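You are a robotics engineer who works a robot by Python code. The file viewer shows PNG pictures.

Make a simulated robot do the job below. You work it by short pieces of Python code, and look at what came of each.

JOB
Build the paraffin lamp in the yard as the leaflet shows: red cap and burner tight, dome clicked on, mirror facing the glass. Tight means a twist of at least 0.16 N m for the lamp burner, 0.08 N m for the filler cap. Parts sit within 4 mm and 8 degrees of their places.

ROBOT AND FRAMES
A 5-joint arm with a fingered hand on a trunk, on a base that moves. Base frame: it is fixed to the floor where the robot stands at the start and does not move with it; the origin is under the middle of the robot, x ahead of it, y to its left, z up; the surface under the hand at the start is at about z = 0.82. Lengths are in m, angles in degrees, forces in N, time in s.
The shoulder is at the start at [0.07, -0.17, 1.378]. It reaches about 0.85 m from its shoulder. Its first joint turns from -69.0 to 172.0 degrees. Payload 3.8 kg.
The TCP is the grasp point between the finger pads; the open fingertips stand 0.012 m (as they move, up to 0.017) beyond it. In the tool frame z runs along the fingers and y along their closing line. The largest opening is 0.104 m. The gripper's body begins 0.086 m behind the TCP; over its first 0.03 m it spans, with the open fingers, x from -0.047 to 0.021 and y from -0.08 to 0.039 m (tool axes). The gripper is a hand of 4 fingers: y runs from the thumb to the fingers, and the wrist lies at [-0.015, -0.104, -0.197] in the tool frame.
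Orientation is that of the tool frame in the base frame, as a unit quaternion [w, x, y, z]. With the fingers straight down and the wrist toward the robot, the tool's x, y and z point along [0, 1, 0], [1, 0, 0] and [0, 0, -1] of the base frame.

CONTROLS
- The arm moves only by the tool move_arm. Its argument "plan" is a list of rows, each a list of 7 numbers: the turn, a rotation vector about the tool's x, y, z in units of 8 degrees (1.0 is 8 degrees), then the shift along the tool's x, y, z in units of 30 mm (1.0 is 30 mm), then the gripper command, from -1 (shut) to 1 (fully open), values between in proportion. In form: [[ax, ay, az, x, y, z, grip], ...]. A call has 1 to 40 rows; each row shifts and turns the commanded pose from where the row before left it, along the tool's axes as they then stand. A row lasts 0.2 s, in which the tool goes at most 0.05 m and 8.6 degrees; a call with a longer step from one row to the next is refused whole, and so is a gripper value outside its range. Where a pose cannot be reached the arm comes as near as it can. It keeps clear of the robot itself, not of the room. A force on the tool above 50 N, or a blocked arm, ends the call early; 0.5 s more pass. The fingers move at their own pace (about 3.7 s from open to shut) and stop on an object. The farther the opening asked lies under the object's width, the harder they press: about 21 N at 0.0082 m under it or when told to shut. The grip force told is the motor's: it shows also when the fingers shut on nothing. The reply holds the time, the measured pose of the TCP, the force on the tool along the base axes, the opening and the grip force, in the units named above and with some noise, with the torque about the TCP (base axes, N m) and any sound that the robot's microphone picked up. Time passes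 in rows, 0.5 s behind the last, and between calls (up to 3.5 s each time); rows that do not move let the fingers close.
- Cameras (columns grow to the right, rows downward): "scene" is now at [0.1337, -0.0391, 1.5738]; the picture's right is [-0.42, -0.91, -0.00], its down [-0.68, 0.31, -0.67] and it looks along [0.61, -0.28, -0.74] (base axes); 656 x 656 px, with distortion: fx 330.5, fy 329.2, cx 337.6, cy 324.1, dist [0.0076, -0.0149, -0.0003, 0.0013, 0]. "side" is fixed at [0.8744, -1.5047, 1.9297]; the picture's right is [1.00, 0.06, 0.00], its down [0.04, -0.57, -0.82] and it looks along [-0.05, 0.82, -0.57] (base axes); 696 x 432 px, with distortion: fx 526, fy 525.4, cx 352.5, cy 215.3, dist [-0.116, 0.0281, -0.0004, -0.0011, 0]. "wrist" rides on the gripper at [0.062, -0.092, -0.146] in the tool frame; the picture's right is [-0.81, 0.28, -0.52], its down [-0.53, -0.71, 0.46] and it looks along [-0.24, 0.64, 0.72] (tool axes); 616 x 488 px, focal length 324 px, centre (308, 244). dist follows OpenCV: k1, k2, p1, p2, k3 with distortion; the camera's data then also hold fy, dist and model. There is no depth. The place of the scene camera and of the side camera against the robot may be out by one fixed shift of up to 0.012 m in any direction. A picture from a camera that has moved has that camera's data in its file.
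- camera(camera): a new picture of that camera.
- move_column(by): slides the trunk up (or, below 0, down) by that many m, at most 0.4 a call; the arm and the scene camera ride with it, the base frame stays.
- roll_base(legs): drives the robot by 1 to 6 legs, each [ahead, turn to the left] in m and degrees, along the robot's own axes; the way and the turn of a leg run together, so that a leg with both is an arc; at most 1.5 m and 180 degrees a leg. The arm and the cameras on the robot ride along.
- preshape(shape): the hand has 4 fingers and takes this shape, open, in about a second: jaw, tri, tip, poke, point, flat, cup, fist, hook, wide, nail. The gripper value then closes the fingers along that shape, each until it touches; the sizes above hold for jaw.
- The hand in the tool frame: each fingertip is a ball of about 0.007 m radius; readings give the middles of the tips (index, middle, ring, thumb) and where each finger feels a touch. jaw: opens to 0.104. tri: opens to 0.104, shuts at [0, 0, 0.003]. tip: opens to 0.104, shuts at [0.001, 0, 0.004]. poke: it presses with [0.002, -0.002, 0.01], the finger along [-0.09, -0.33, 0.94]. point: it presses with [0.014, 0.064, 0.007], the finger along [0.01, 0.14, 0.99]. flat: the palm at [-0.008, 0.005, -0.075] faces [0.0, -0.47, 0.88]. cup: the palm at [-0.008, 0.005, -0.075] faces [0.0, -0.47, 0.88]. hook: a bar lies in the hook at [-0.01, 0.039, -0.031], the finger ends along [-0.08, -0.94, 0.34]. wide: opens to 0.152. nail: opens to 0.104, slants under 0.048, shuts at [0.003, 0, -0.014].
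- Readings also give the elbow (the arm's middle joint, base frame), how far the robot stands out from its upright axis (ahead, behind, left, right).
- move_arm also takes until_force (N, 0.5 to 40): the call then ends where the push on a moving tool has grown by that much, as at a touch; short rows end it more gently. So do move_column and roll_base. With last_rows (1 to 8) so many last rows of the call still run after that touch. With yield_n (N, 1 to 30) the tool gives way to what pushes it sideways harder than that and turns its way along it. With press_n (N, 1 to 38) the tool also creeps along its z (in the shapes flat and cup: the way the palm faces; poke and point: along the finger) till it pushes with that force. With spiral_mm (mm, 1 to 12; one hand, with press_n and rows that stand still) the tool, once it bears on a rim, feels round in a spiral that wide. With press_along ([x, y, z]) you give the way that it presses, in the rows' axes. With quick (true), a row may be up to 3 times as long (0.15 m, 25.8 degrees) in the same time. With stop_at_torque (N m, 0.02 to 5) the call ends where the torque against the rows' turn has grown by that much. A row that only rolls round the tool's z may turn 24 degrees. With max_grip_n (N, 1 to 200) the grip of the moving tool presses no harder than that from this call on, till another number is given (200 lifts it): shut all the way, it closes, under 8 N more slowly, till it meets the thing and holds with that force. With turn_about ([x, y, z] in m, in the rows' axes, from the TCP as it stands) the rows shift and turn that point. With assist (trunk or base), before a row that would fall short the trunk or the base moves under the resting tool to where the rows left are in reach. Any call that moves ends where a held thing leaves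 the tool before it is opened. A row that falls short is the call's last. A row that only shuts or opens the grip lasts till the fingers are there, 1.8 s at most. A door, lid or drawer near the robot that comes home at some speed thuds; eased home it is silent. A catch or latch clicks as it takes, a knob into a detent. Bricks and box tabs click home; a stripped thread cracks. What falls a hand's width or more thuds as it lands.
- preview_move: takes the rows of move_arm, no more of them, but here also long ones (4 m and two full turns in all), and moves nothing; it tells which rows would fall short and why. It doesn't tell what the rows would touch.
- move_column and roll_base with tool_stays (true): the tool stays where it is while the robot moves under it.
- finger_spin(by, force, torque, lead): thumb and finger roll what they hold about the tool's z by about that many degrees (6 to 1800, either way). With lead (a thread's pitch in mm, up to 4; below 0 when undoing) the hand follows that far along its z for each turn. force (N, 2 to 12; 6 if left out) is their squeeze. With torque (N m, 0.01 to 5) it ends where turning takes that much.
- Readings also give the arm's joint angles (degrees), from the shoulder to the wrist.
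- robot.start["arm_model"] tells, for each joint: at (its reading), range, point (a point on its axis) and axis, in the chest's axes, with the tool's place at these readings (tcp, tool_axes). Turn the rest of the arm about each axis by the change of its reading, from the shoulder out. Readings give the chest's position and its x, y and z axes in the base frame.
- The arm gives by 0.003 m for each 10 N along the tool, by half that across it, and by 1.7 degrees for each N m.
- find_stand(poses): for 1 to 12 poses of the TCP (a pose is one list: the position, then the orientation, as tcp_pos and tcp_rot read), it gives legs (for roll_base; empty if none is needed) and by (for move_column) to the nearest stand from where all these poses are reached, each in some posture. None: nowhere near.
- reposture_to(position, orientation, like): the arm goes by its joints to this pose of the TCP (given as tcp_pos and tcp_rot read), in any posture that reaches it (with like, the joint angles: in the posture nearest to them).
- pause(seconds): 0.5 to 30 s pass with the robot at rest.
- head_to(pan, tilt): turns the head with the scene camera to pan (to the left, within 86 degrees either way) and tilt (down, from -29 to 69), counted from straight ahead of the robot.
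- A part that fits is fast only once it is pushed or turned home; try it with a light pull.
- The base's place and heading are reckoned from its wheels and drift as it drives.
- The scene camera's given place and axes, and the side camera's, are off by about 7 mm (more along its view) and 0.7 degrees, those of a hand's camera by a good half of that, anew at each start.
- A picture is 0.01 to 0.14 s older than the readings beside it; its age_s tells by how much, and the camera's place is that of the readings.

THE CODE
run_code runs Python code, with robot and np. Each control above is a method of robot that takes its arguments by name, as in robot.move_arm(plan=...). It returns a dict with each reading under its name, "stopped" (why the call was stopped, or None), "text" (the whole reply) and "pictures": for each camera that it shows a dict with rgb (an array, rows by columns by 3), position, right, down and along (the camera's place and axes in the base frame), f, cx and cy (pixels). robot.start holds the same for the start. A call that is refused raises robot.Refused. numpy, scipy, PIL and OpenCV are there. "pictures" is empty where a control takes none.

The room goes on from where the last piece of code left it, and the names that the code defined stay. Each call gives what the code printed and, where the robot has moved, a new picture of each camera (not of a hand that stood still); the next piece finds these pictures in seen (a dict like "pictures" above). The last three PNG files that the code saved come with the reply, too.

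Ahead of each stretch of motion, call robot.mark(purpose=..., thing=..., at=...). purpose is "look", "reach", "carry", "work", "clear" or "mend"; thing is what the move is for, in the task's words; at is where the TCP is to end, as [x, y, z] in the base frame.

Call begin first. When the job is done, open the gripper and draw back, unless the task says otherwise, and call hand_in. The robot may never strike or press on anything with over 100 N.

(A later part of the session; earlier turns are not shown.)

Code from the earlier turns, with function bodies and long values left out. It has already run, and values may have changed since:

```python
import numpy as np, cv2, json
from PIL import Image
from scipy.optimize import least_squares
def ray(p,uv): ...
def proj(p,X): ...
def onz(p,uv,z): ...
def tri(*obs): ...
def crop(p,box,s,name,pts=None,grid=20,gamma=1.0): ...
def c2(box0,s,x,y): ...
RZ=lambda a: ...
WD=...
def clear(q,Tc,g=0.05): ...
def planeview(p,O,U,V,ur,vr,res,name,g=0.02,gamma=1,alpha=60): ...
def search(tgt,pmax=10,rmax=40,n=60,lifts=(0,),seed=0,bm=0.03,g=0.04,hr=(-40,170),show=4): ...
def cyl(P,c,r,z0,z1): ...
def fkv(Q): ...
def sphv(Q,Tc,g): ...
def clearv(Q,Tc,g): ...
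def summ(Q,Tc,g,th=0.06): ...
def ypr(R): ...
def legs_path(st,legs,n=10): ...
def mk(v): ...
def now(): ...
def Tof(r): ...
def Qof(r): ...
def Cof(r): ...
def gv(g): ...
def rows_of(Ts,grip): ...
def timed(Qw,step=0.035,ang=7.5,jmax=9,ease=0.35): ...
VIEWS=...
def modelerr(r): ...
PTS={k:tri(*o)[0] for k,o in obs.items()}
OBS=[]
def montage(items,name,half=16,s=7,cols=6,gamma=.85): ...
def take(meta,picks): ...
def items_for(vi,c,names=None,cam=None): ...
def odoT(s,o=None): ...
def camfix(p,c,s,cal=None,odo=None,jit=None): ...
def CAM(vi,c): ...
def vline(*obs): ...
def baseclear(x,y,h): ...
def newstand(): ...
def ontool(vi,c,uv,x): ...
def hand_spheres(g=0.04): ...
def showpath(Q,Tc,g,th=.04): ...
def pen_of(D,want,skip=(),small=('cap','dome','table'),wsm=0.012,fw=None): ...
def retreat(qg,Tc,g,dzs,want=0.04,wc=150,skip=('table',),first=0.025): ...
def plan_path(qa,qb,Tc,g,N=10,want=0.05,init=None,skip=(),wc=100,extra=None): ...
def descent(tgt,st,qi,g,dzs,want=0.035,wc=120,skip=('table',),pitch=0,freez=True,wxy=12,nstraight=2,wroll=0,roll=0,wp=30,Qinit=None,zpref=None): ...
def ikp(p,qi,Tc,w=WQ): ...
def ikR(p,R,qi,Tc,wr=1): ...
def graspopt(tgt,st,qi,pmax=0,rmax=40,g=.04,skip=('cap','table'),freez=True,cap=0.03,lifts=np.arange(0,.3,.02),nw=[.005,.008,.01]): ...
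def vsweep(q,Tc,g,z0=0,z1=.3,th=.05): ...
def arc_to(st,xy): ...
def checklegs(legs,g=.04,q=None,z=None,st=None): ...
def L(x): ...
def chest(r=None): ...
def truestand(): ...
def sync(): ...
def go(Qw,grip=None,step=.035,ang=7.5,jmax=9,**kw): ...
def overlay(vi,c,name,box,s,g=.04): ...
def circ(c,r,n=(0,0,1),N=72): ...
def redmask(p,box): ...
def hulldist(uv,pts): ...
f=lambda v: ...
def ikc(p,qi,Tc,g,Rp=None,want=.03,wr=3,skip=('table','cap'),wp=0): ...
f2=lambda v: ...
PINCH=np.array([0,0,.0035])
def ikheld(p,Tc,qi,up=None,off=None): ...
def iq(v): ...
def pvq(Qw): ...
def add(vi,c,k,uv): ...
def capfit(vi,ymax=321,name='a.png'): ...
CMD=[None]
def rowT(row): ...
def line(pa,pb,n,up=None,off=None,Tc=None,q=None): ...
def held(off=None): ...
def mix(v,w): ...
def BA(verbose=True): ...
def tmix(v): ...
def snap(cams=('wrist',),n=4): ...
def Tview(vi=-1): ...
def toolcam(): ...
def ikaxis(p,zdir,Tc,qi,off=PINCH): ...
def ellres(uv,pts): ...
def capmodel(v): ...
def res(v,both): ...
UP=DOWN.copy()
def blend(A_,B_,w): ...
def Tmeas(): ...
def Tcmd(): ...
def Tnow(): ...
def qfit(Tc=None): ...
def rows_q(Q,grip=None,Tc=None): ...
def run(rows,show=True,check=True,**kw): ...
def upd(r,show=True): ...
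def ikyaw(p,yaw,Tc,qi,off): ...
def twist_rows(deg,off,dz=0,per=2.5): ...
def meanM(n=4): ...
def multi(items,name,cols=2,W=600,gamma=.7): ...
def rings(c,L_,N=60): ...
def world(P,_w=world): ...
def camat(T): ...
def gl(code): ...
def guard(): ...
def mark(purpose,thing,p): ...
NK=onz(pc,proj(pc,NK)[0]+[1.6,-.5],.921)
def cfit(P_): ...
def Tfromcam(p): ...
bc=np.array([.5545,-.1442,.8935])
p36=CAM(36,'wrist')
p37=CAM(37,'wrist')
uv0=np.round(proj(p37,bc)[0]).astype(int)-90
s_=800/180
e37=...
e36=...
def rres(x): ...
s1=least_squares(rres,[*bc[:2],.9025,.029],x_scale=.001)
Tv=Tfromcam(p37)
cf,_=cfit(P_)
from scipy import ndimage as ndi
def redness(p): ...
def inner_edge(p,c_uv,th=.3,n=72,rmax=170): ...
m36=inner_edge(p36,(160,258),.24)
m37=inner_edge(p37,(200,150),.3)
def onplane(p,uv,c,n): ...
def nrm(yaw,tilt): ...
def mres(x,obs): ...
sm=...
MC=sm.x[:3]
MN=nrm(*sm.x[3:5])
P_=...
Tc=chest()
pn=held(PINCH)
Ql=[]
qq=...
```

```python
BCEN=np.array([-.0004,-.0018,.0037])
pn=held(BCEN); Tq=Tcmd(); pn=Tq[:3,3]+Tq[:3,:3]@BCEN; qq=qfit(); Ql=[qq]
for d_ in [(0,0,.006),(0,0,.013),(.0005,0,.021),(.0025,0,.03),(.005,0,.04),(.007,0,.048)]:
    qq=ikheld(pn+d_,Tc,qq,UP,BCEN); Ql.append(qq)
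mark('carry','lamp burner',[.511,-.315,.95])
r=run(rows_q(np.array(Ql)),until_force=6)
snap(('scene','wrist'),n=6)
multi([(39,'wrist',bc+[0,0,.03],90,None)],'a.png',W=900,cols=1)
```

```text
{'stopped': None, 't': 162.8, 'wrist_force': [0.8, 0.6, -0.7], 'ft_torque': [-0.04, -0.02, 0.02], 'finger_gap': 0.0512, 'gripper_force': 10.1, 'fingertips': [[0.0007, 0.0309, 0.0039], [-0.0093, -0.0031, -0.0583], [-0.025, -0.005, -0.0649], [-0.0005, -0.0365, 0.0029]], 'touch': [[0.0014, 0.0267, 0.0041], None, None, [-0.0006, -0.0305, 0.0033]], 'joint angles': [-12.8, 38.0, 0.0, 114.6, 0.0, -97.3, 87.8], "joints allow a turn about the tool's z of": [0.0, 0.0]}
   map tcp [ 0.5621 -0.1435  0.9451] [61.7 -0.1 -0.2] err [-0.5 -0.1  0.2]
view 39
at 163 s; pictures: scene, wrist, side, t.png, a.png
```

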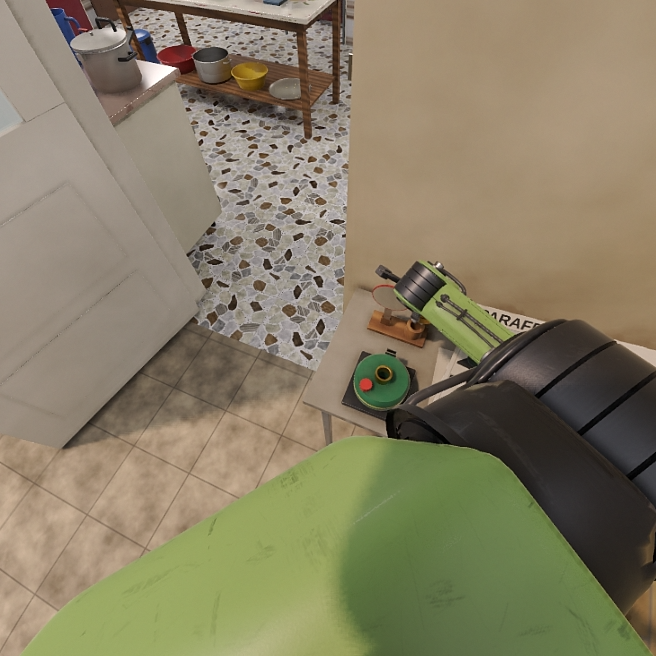

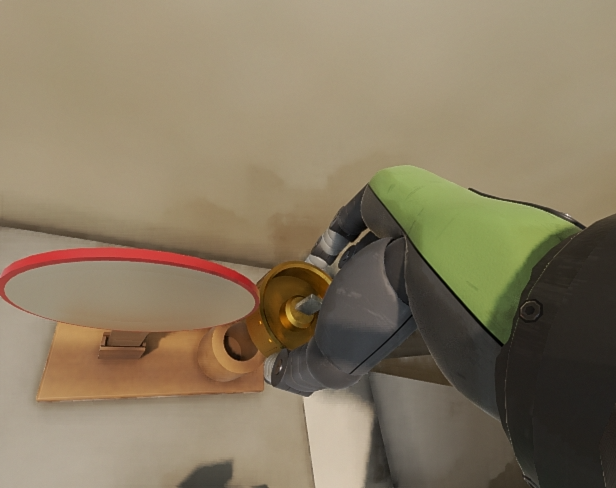

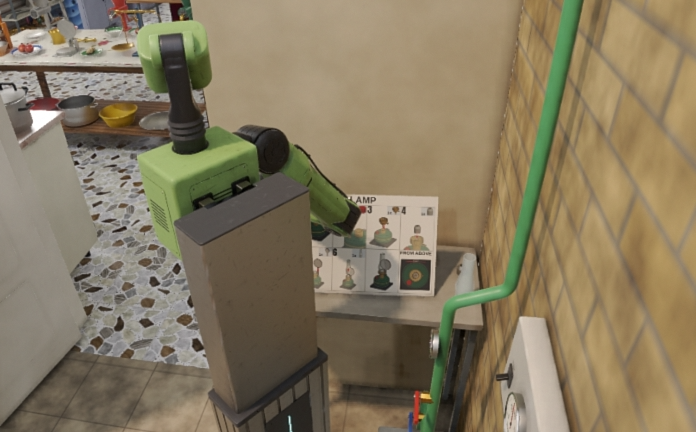

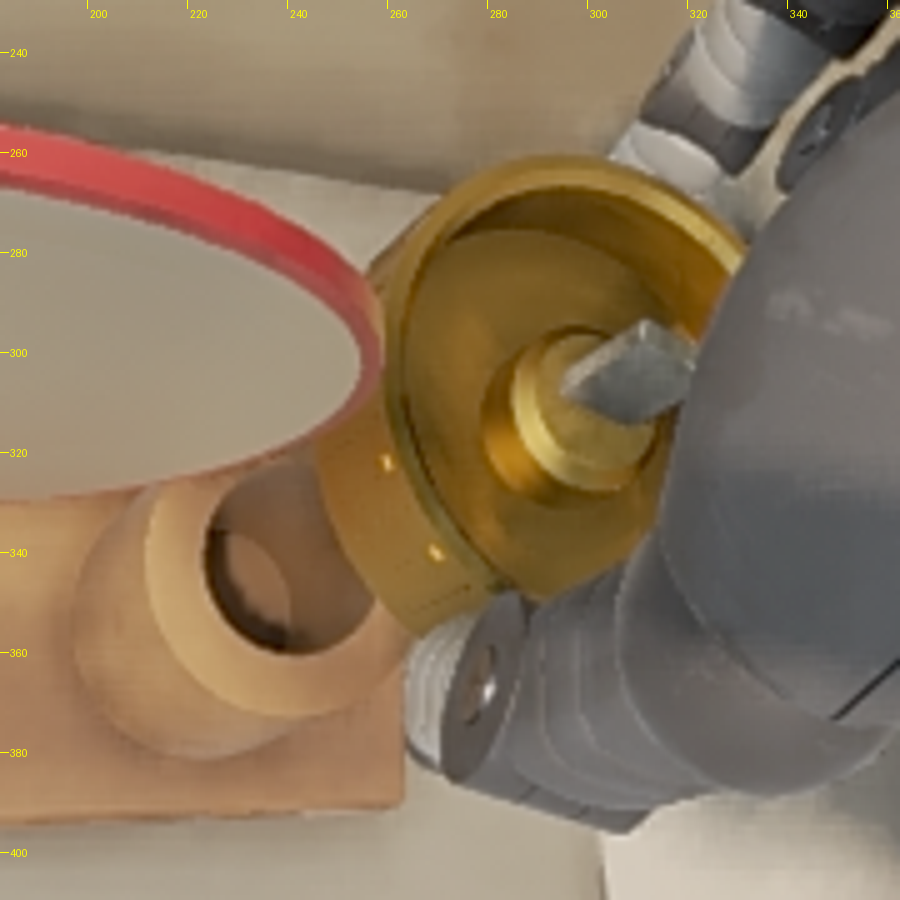

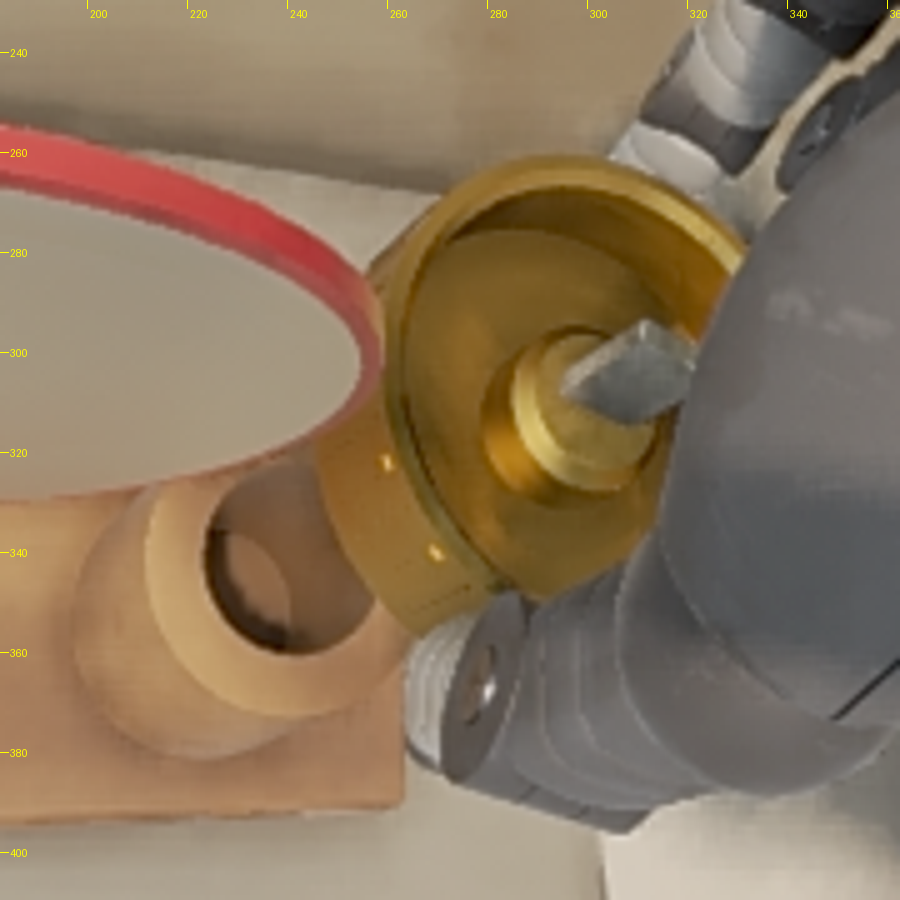

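```python
guard()
r=upd(robot.move_column(by=.079)); CMD[0]=None
snap(('scene','wrist'),n=6)
WD['burner']=None; HELD=[(0,-.002,.004,.03),(0,-.002,.035,.014),(0,-.002,.06,.008),(-.035,0,.025,.008)]
WD['mirror']=np.array([.479,-.146,.954])
its=[]
for vi_ in (36,37,38,39,40): its+=[(vi_,'scene','neck2',proj(CAM(vi_,'scene'),NK)[0])]
for vi_ in (36,37,38,39,40): its+=[(vi_,'scene','sock2',proj(CAM(vi_,'scene'),np.array([.511,-.248,.896]))[0])]
its+=[(35,'wrist','neck2',proj(CAM(35,'wrist'),NK)[0])]
for vi_ in (37,38,39,40): its+=items_for(vi_,'scene',['leafTL'],CAM(vi_,'scene'))
meta=montage(its,'a.png',half=12,s=12,cols=5)
```

```text
{'stopped': None, 't': 164.3, 'wrist_force': [0.8, -0.3, -1.3], 'ft_torque': [0.0, 0.01, 0.0], 'finger_gap': 0.0512, 'gripper_force': 10.1, 'fingertips': [[0.0007, 0.0309, 0.0039], [-0.0093, -0.0031, -0.0583], [-0.025, -0.005, -0.0649], [-0.0005, -0.0365, 0.0029]], 'touch': [[0.0011, 0.0268, 0.0036], None, None, [0.0, -0.0299, 0.0029]], 'joint angles': [-12.8, 38.0, 0.0, 114.7, 0.0, -97.4, 87.9]}
view 40
Traceback (most recent call last):
  File "code103", line 7, in <module>
    for vi_ in (36,37,38,39,40): its+=[(vi_,'scene','neck2',proj(CAM(vi_,'scene'),NK)[0])]
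                                                                 ~~~^^^^^^^^^^^^^
  File "code21", line 17, in CAM
    vi=vi%len(VIEWS); return camfix(VIEWS[vi][c],c,VIEWS[vi]['stand'],jit=JIT.get((vi,c)))
                                    ~~~~~~~~~^^^
KeyError: 'scene'
at 164 s; pictures: scene, wrist, side
```

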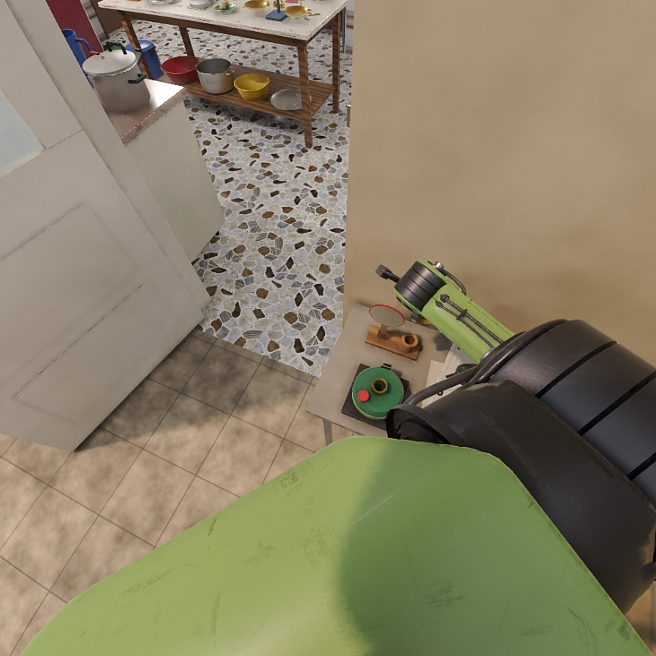

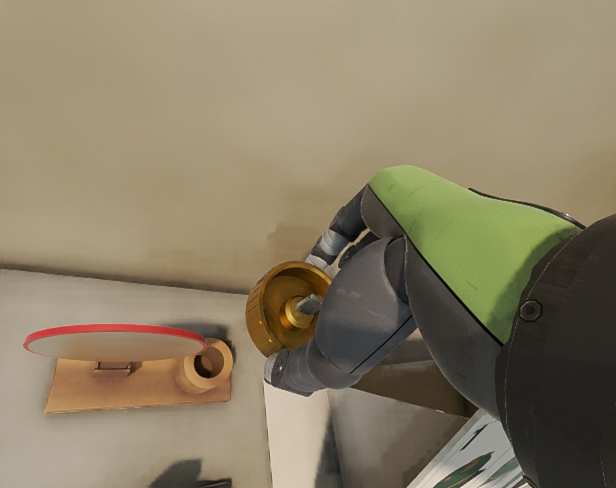

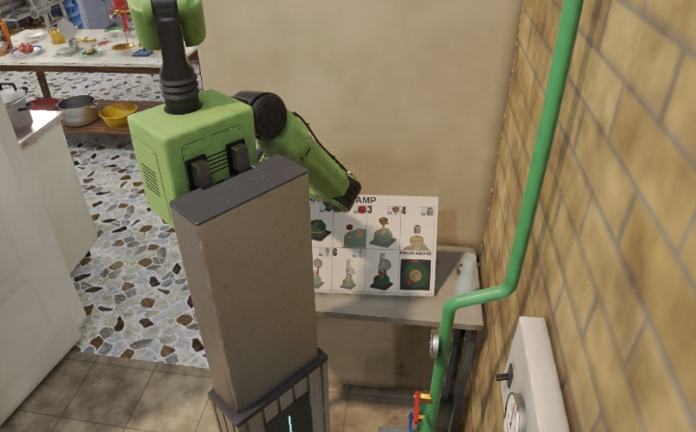

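```python
its=[]
for vi_ in (36,37,39,40): its+=[(vi_,'scene','neck2',proj(CAM(vi_,'scene'),NK)[0])]
its+=[(35,'wrist','neck2',proj(CAM(35,'wrist'),NK)[0])]
for vi_ in (36,37,39,40): its+=[(vi_,'scene','sock2',proj(CAM(vi_,'scene'),np.array([.511,-.248,.896]))[0])]
for vi_ in (37,): its+=items_for(vi_,'scene',['leafTL'],CAM(vi_,'scene'))
for vi_ in (37,39,40): its+=items_for(vi_,'scene',['tableSW'],CAM(vi_,'scene'))
for vi_ in (37,): its+=items_for(vi_,'wrist',['wick'],CAM(vi_,'wrist'))
for vi_ in (40,): its+=items_for(vi_,'scene',['leafbase'],CAM(vi_,'scene'))
meta=montage(its,'a.png',half=12,s=12,cols=5)
```

```text
at 164 s; pictures: a.png
```

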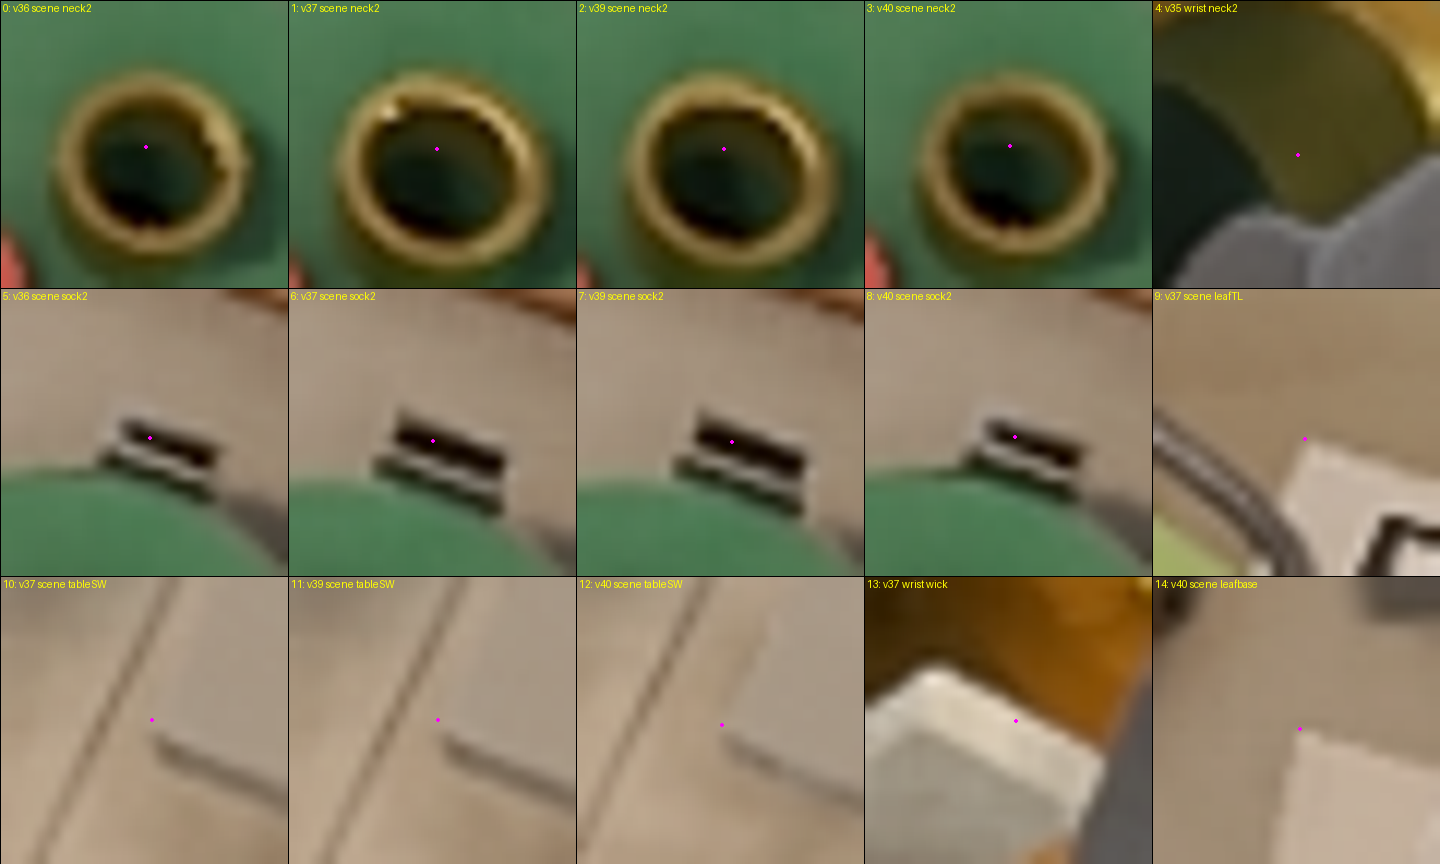

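```python
pc=CAM(35,'wrist')
e35=np.array([(402,450),(407,400),(430,340),(470,297),(520,272),(565,267),(620,279),(680,320),(720,385),(408,510),(422,548)])/8+[212,303]-.5
cf,rs=cfit(np.array([onz(pc,u,.921) for u in e35])); print(cf,rs)
PTS['neck2']=np.r_[cf[:2],.921]; PTS['sock2']=np.array([.514,-.248,.896])
add(35,'wrist','neck2',proj(pc,PTS['neck2'])[0])
take(meta,{0:(151,163),1:(441,171),2:(728,170),3:(1016,162),5:(169,445),6:(451,448),7:(750,448),8:(1033,444),9:(1308,439),13:(1007,734),14:(1299,730)})
BA(['neck','neck2','sock','sock2','wick'])
pc=CAM(35,'wrist'); NK=onz(pc,OBS[[o[:3] for o in OBS].index((35,'wrist','neck2'))][3],PTS['neck'][2]); print('NK',NK)
WD['tank']=NK[:2].copy()
Tc=chest(); print(truestand(),held(BCEN))
qh=ikheld(np.r_[NK[:2],.998],Tc,np.array([-40,28,133,-59,37.]),UP,BCEN)
Qp,cost=plan_path(qfit(),qh,Tc,.058,N=8,want=.03,wc=100,skip=('tank',))
showpath(Qp,Tc,.058,.06)
print('linear'); showpath(line(held(BCEN),np.r_[NK[:2],.998],6,UP,BCEN),Tc,.058,.06)
```

```text
[ 0.5115 -0.3151  0.018 ] [-0.1 -0.   0.1 -0.  -0.1 -0.1  0.   0.2 -0.1  0.1  0. ]
wrist [ 3.7 -1.3 -6.7] [ 0.32 -0.    0.28] +- [0.6 0.5 0.7] [0.06 0.06 0.06]
odo 3 [-19.6  -0.7] 1.58 +- [1.7 0.8 2.8]
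neck [ 0.5032 -0.3173  0.9194] [0.7 0.6 0.9]
sock [ 0.5072 -0.2504  0.8956] [0.7 0.6 0.9]
wick [ 0.5541 -0.1444  0.9167] [0.8 0.7 0.9]
neck2 [ 0.5112 -0.3187  0.9273] [0.9 2.9 5.7]
sock2 [ 0.5145 -0.2535  0.9073] [ 1.  10.3 21.1]
cost 119.2 rms 0.42 []
NK [ 0.5116 -0.3142  0.9194]
[  0.5566  -0.6932 139.3058   1.4782] [ 0.5615 -0.1442  1.0194]
[-13.  38. 114. -97.  88.] [ 0.562 -0.142  1.023] [61.6 -0.1 -0.3] {'leaf': (0.043, 18), 'nwall': (0.043, 6), 'mirror': (0.026, 24)}
[-16.  38. 117. -95.  81.] [ 0.566 -0.162  1.018] [70.8 -0.8 -3.8] {'leaf': (0.033, 18), 'nwall': (0.059, 6), 'mirror': (0.029, 24)}
[-20.  38. 120. -91.  74.] [ 0.564 -0.182  1.013] [79.8 -2.  -5.6] {'leaf': (0.03, 18), 'mirror': (0.034, 24)}
[-23.  37. 123. -86.  67.] [ 0.557 -0.203  1.007] [88.7 -3.2 -6.1] {'leaf': (0.033, 18), 'mirror': (0.041, 8)}
[-26.  36. 125. -82.  61.] [ 0.549 -0.224  1.003] [97.2 -4.  -5.6] {'leaf': (0.041, 18), 'tank': (0.05, 26), 'mirror': (0.041, 7)}
[-29.  34. 127. -76.  55.] [ 0.539 -0.246  1.   ] [105.4  -4.1  -4.4] {'leaf': (0.05, 27), 'tank': (0.038, 26), 'mirror': (0.054, 7)}
[-33.  32. 129. -71.  49.] [ 0.529 -0.269  0.999] [113.   -3.5  -2.9] {'leaf': (0.059, 27), 'tank': (0.026, 26)}
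[-36.  30. 131. -65.  43.] [ 0.519 -0.291  0.999] [120.   -2.1  -1.4] {'tank': (0.011, 26)}
[-39.  28. 132. -59.  37.] [ 0.51  -0.313  1.002] [126.2   0.    0. ] {'tank': (0.013, 26)}
linear
[-21.  39. 121. -87.  80.] [ 0.553 -0.171  1.02 ] [77.7 -0.   0. ] {'leaf': (0.038, 18), 'mirror': (0.024, 24)}
[-27.  40. 125. -78.  72.] [ 0.544 -0.199  1.016] [91.8  0.  -0. ] {'leaf': (0.04, 18), 'mirror': (0.034, 8)}
[-31.  39. 127. -71.  64.] [ 0.536 -0.228  1.012] [103.8  -0.    0. ] {'leaf': (0.049, 18), 'tank': (0.054, 26), 'mirror': (0.043, 8)}
[-35.  37. 129. -65.  56.] [ 0.527 -0.256  1.009] [113.3   0.   -0. ] {'tank': (0.041, 26)}
[-37.  33. 131. -62.  47.] [ 0.519 -0.285  1.005] [120.6   0.   -0. ] {'tank': (0.019, 26)}
[-39.  28. 132. -59.  37.] [ 0.51  -0.313  1.002] [126.2  -0.   -0. ] {'tank': (0.013, 26)}
at 164 s; pictures: none, as the robot has not moved
```

```python
mark('carry','lamp burner',np.r_[NK[:2],.955])
r=go(line(held(BCEN),np.r_[NK[:2],.998],6,UP,BCEN),step=.03)
snap(('scene','wrist'),n=6)
def burner_pts(T,c=None,ax=np.array([0,0,1.])):
    c=BCEN if c is None else c
    P_=np.r_[circ(c-ax*.0082,.029,ax,36),circ(c+ax*.0103,.029,ax,36),[c-ax*.0232]]
    return P_@T[:3,:3].T+T[:3,3]
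Tv=Tfromcam(CAM(41,'wrist'))
pts=np.r_[rings(NK,[(.9194,.018),(.894,.018),(.894,.0565)],N=36),burner_pts(Tv)]
multi([(41,'wrist',NK+[0,0,.04],80,pts),(41,'wrist',NK+[0,0,.04],80,None)],'a.png',W=800)
```

```text
{'stopped': None, 't': 167.5, 'wrist_force': [-0.1, 1.1, -1.0], 'ft_torque': [-0.03, -0.02, 0.03], 'finger_gap': 0.051, 'gripper_force': 10.1, 'fingertips': [[0.0007, 0.0309, 0.0039], [-0.0096, -0.0027, -0.0592], [-0.0247, -0.0042, -0.0656], [-0.0005, -0.0365, 0.0029]], 'touch': [[0.0009, 0.0264, 0.0041], None, None, [0.0004, -0.0296, 0.0029]], 'joint angles': [-38.7, 27.8, 0.0, 132.6, 0.0, -59.4, 37.2], "joints allow a turn about the tool's z of": [0.0, 0.0]}
   map tcp [ 0.5099 -0.3144  1.0014] [126.4  -0.1   0. ] err [-0.4 -1.4 -0.3]
view 41
at 168 s; pictures: scene, wrist, side, t.png, a.png
```

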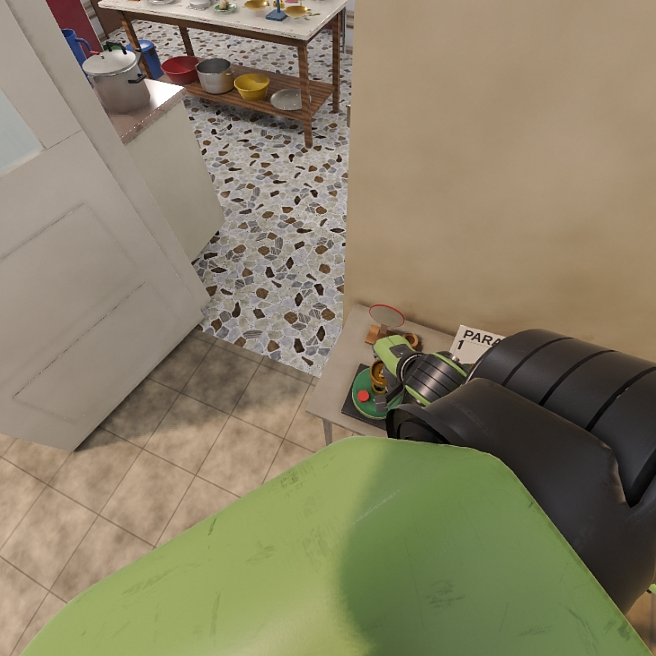

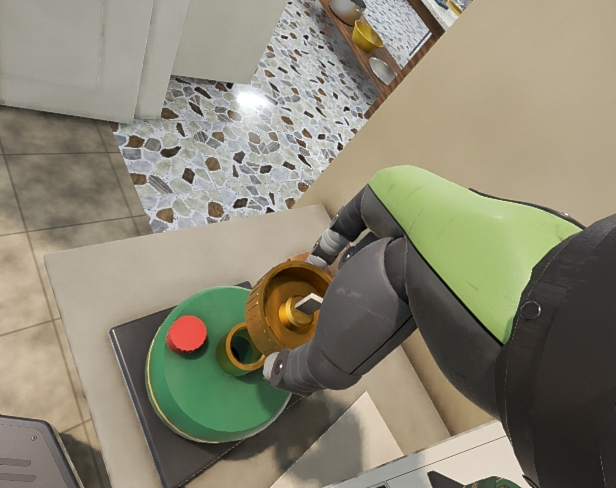

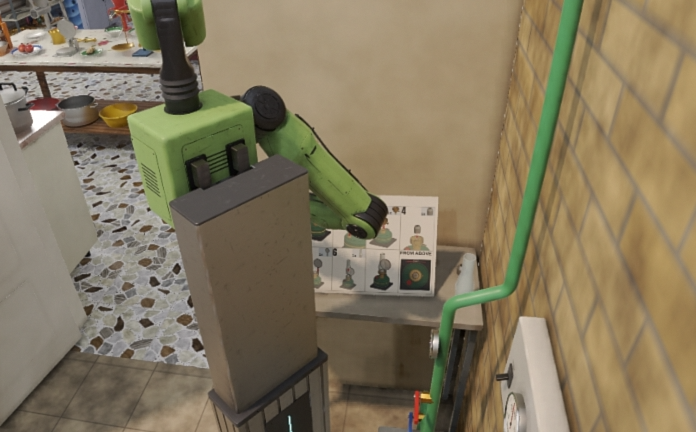

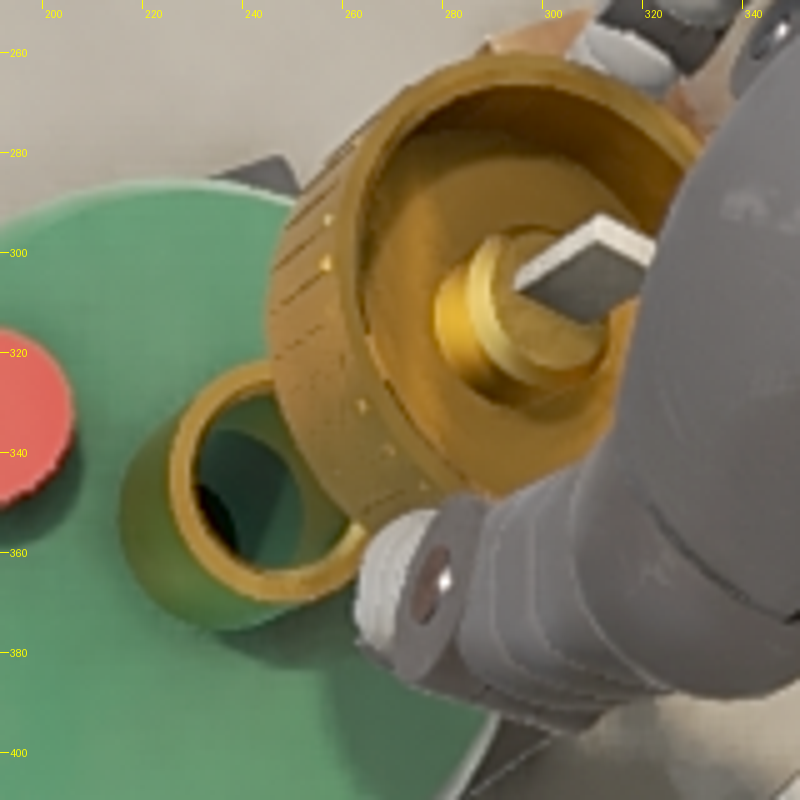

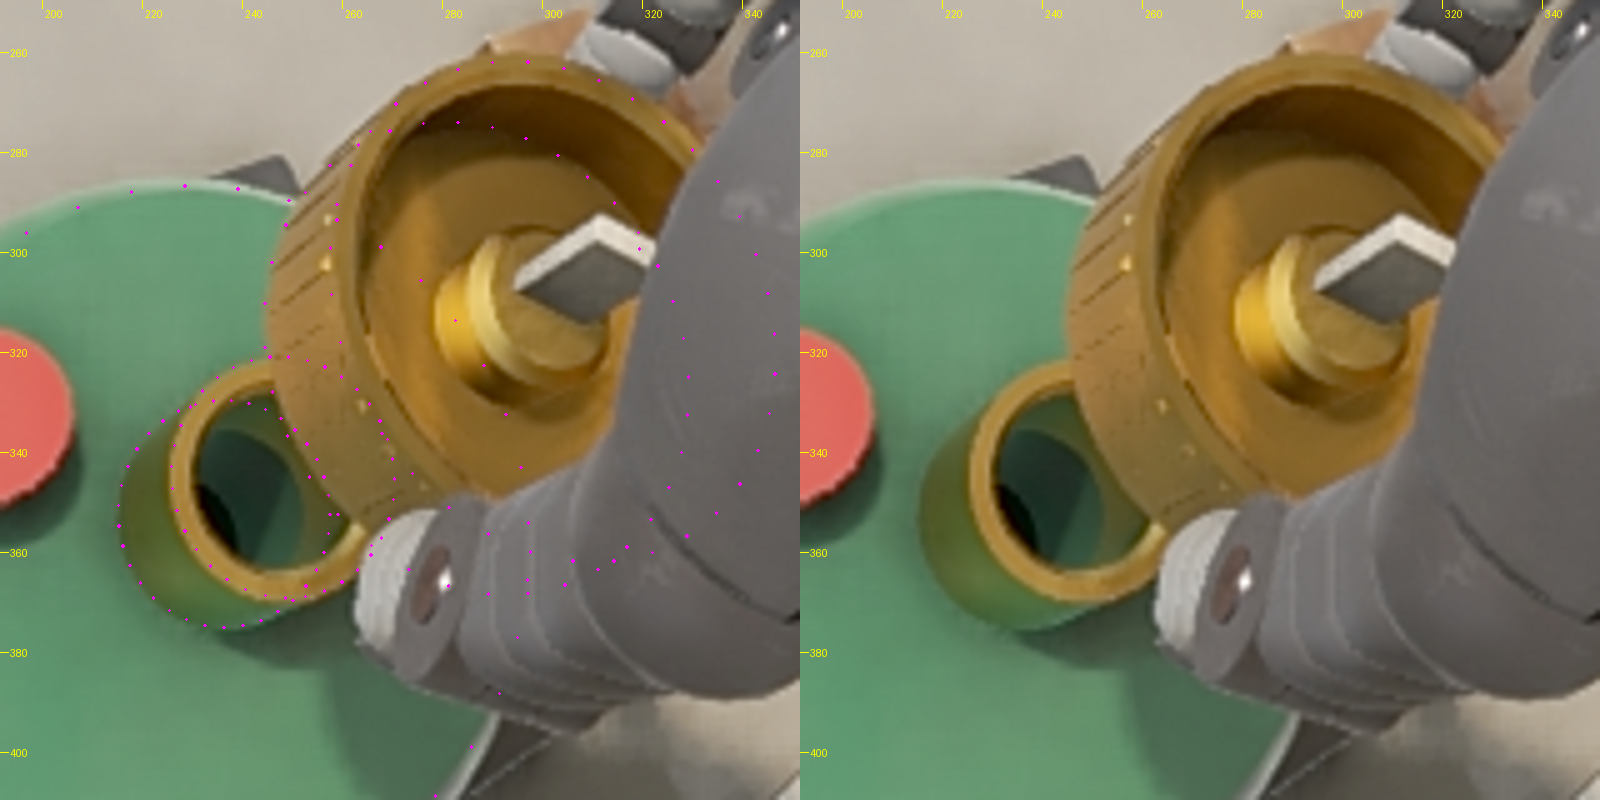

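```python
def tool_crops(vis,bx,s,name,pts=None,cols=2,gamma=.8):
    W_=int((bx[2]-bx[0])*s);H_=int((bx[3]-bx[1])*s); im=Image.new('RGB',(W_*min(cols,len(vis)),H_*-(-len(vis)//cols)))
    for i,v_ in enumerate(vis):
        crop(VIEWS[v_]['wrist'],bx,s,'/tmp/t.jpg.bmp',pts=None if pts is None else proj(toolcam(),pts),gamma=gamma); im.paste(Image.open('/tmp/t.jpg.bmp'),((i%cols)*W_,(i//cols)*H_))
    im.save(name)
tool_crops([38,41],(235,250,345,370),7,'a.png',burner_pts(np.eye(4)))
```

```text
at 168 s; pictures: a.png
```

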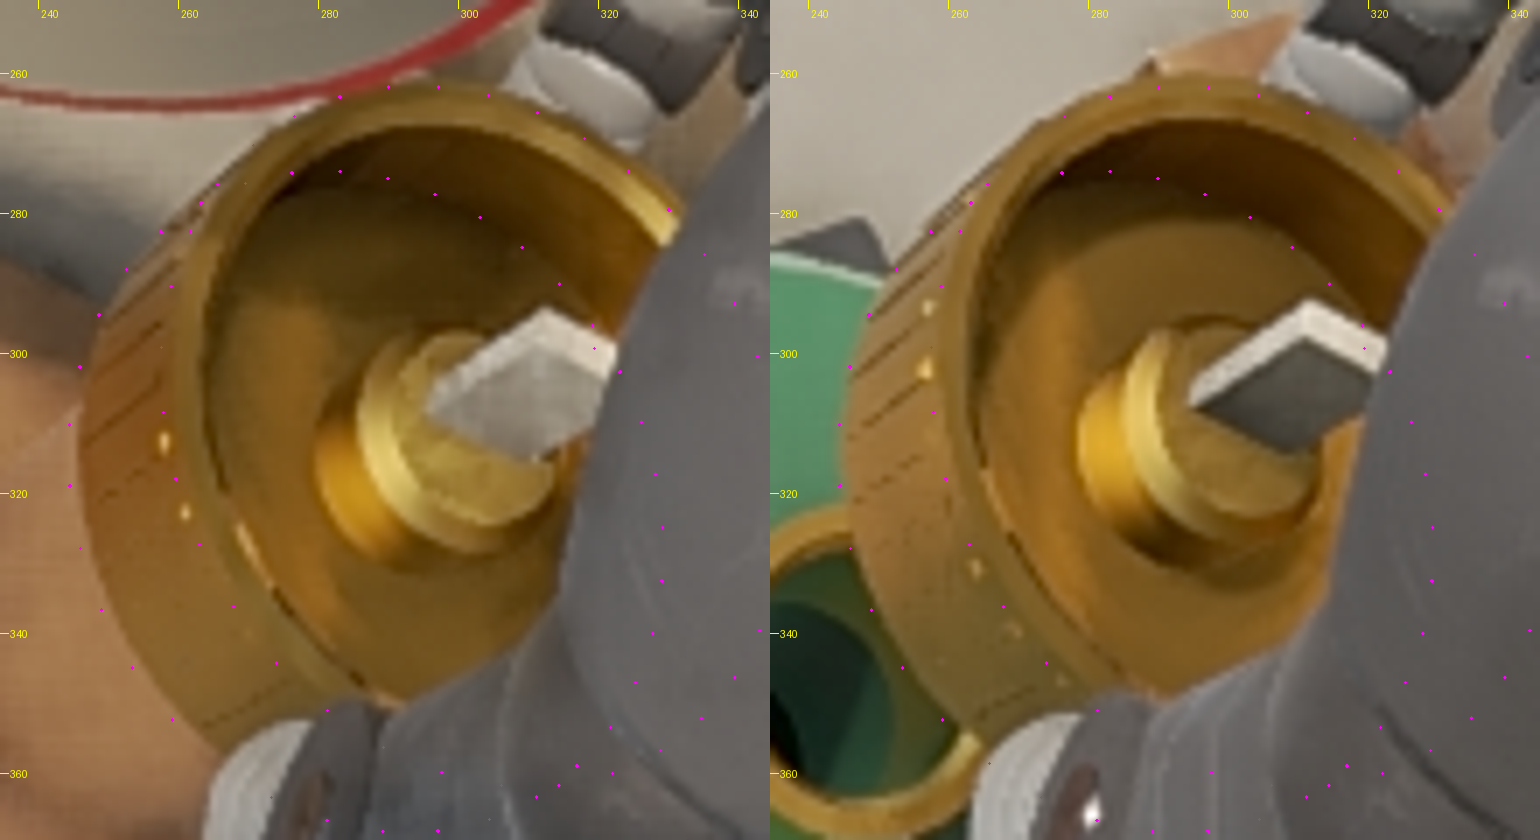

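```python
BCEN=np.array([0,-.0013,.0037])
pc=CAM(41,'wrist'); Tv=Tfromcam(pc); nk=onz(pc,proj(pc,NK)[0]+[0,.4],NK[2])
cur=Tv[:3,3]+Tv[:3,:3]@BCEN; Tq=Tcmd(); cmdp=Tq[:3,3]+Tq[:3,:3]@BCEN
dxy=(nk-cur)[:2]; print(nk,cur,cmdp,dxy)
tg=cmdp[:2]+dxy*.8
qq=qfit(); Ql=[qq]
for z_ in [.992,.984,.976,.968,.962,.958,.955,.952,.95,.948,.946,.944,.942,.94,.938]:
    qq=ikheld(np.r_[tg,z_],Tc,qq,UP,BCEN); Ql.append(qq)
r=run(rows_q(np.array(Ql)),until_force=3)
print(held(BCEN)); snap(('scene','wrist'),n=6)
tool_crops([41,42],(205,240,345,390),5.5,'a.png',burner_pts(np.eye(4)))
```

```text
[ 0.5119 -0.3143  0.9194] [ 0.5106 -0.3154  0.9977] [ 0.5109 -0.3144  0.9979] [0.0012 0.0011]
{'stopped': "stopped in row 12: the force on the tool changed by as much as was asked; the commanded pose now lies on the row's line, as far along as the tool got", 't': 171.0, 'wrist_force': [0.1, 0.1, 0.6], 'ft_torque': [-0.01, -0.02, -0.03], 'finger_gap': 0.051, 'gripper_force': 9.9, 'fingertips': [[0.0003, 0.0312, 0.0039], [-0.0096, -0.0027, -0.0592], [-0.0247, -0.0042, -0.0656], [-0.0005, -0.0365, 0.0029]], 'touch': [[0.0014, 0.0272, 0.0044], None, None, [-0.0007, -0.0301, 0.0032]], 'joint angles': [-37.3, 23.0, 0.0, 122.1, 0.0, -49.8, 31.2], "joints allow a turn about the tool's z of": [0.0, 0.0]}
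   map tcp [ 0.5109 -0.3137  0.9511] [127.8  -0.1   0.1] err [-0.1 -1.2 10. ]
[ 0.5117 -0.3148  0.9474]
view 42
at 171 s; pictures: scene, wrist, side, a.png
```

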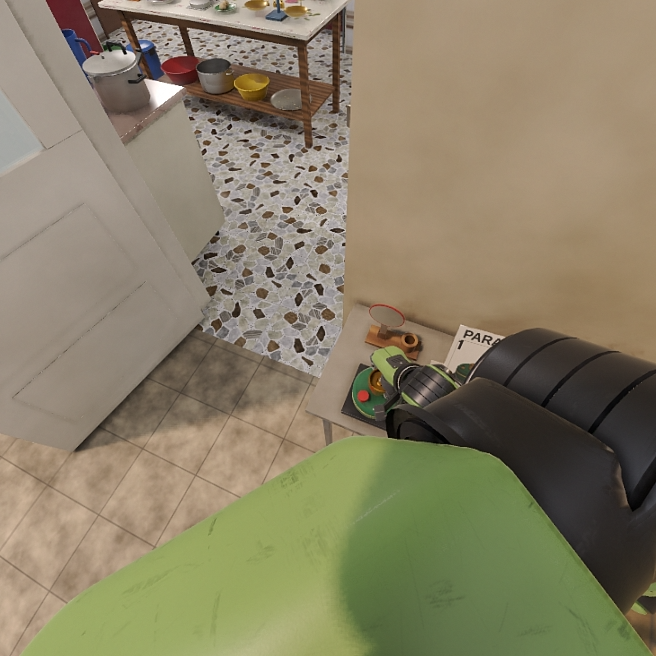

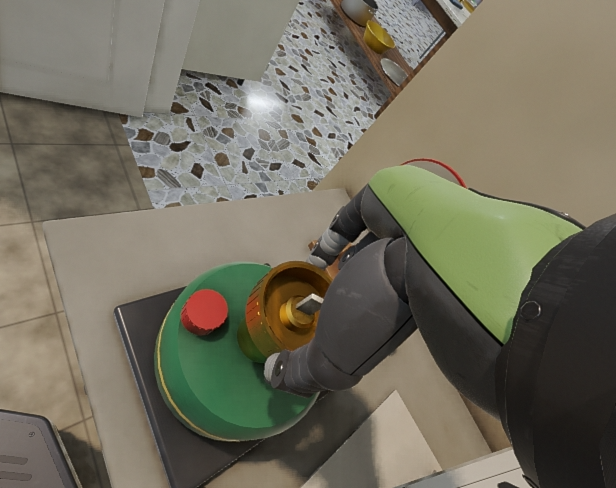

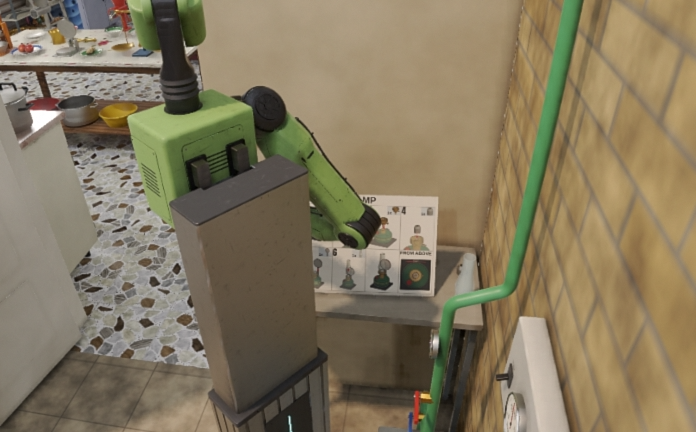

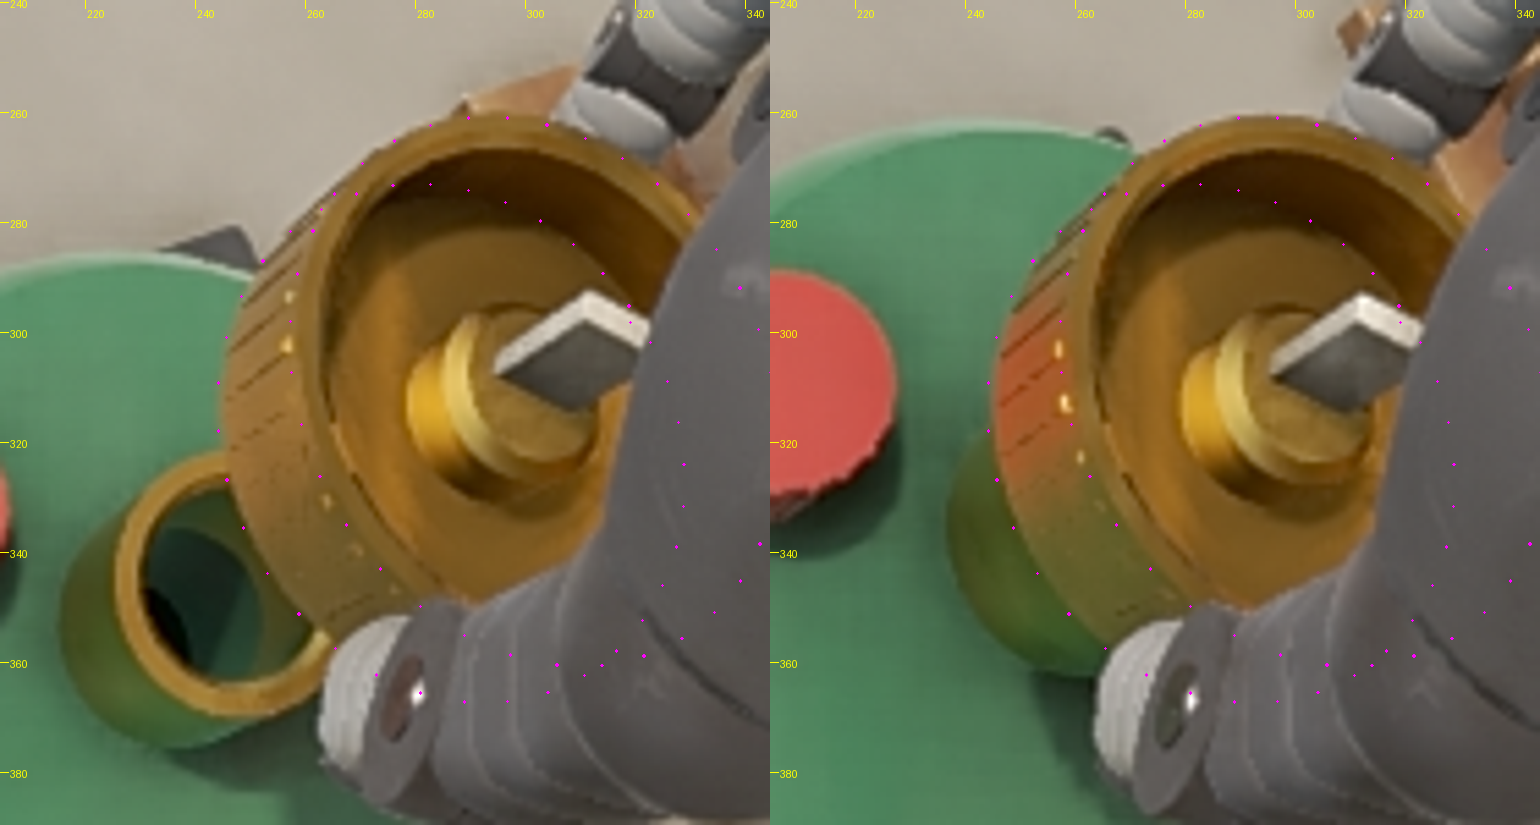

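```python
mark('work','lamp burner',np.r_[NK[:2],.945])
r=run([[0,0,0,0,0,0,-1]]*5,press_n=5,yield_n=1.5,check=False)
print(held(BCEN)); snap(('wrist',),n=6)
pc=CAM(43,'wrist'); Tv=Tfromcam(pc)
pts=np.r_[rings(NK,[(.894,.018),(.894,.0565)],N=36),burner_pts(Tv)]
crop(pc,(180,230,360,410),6,'a.png',proj(pc,pts))
```

```text
{'stopped': None, 't': 172.1, 'wrist_force': [0.9, 0.0, 4.5], 'mean force': [0.84, -0.04, 3.02], 'ft_torque': [0.02, 0.03, -0.01], 'finger_gap': 0.051, 'gripper_force': 9.5, 'fingertips': [[0.0003, 0.0312, 0.0039], [-0.0096, -0.0027, -0.0592], [-0.0247, -0.0042, -0.0656], [-0.0005, -0.0365, 0.0029]], 'touch': [[0.0009, 0.0277, 0.0039], None, None, [-0.0006, -0.0293, 0.0028]], 'joint angles': [-37.2, 22.9, 0.0, 122.0, 0.0, -49.6, 31.2], "joints allow a turn about the tool's z of": [0.0, 0.0]}
   map tcp [ 0.5109 -0.3127  0.9509] [127.8  -0.1   0.1] err [-0.   1.1 -0.1]
[ 0.5116 -0.3137  0.9472]
view 43
at 172 s; pictures: scene, wrist, side, a.png
```

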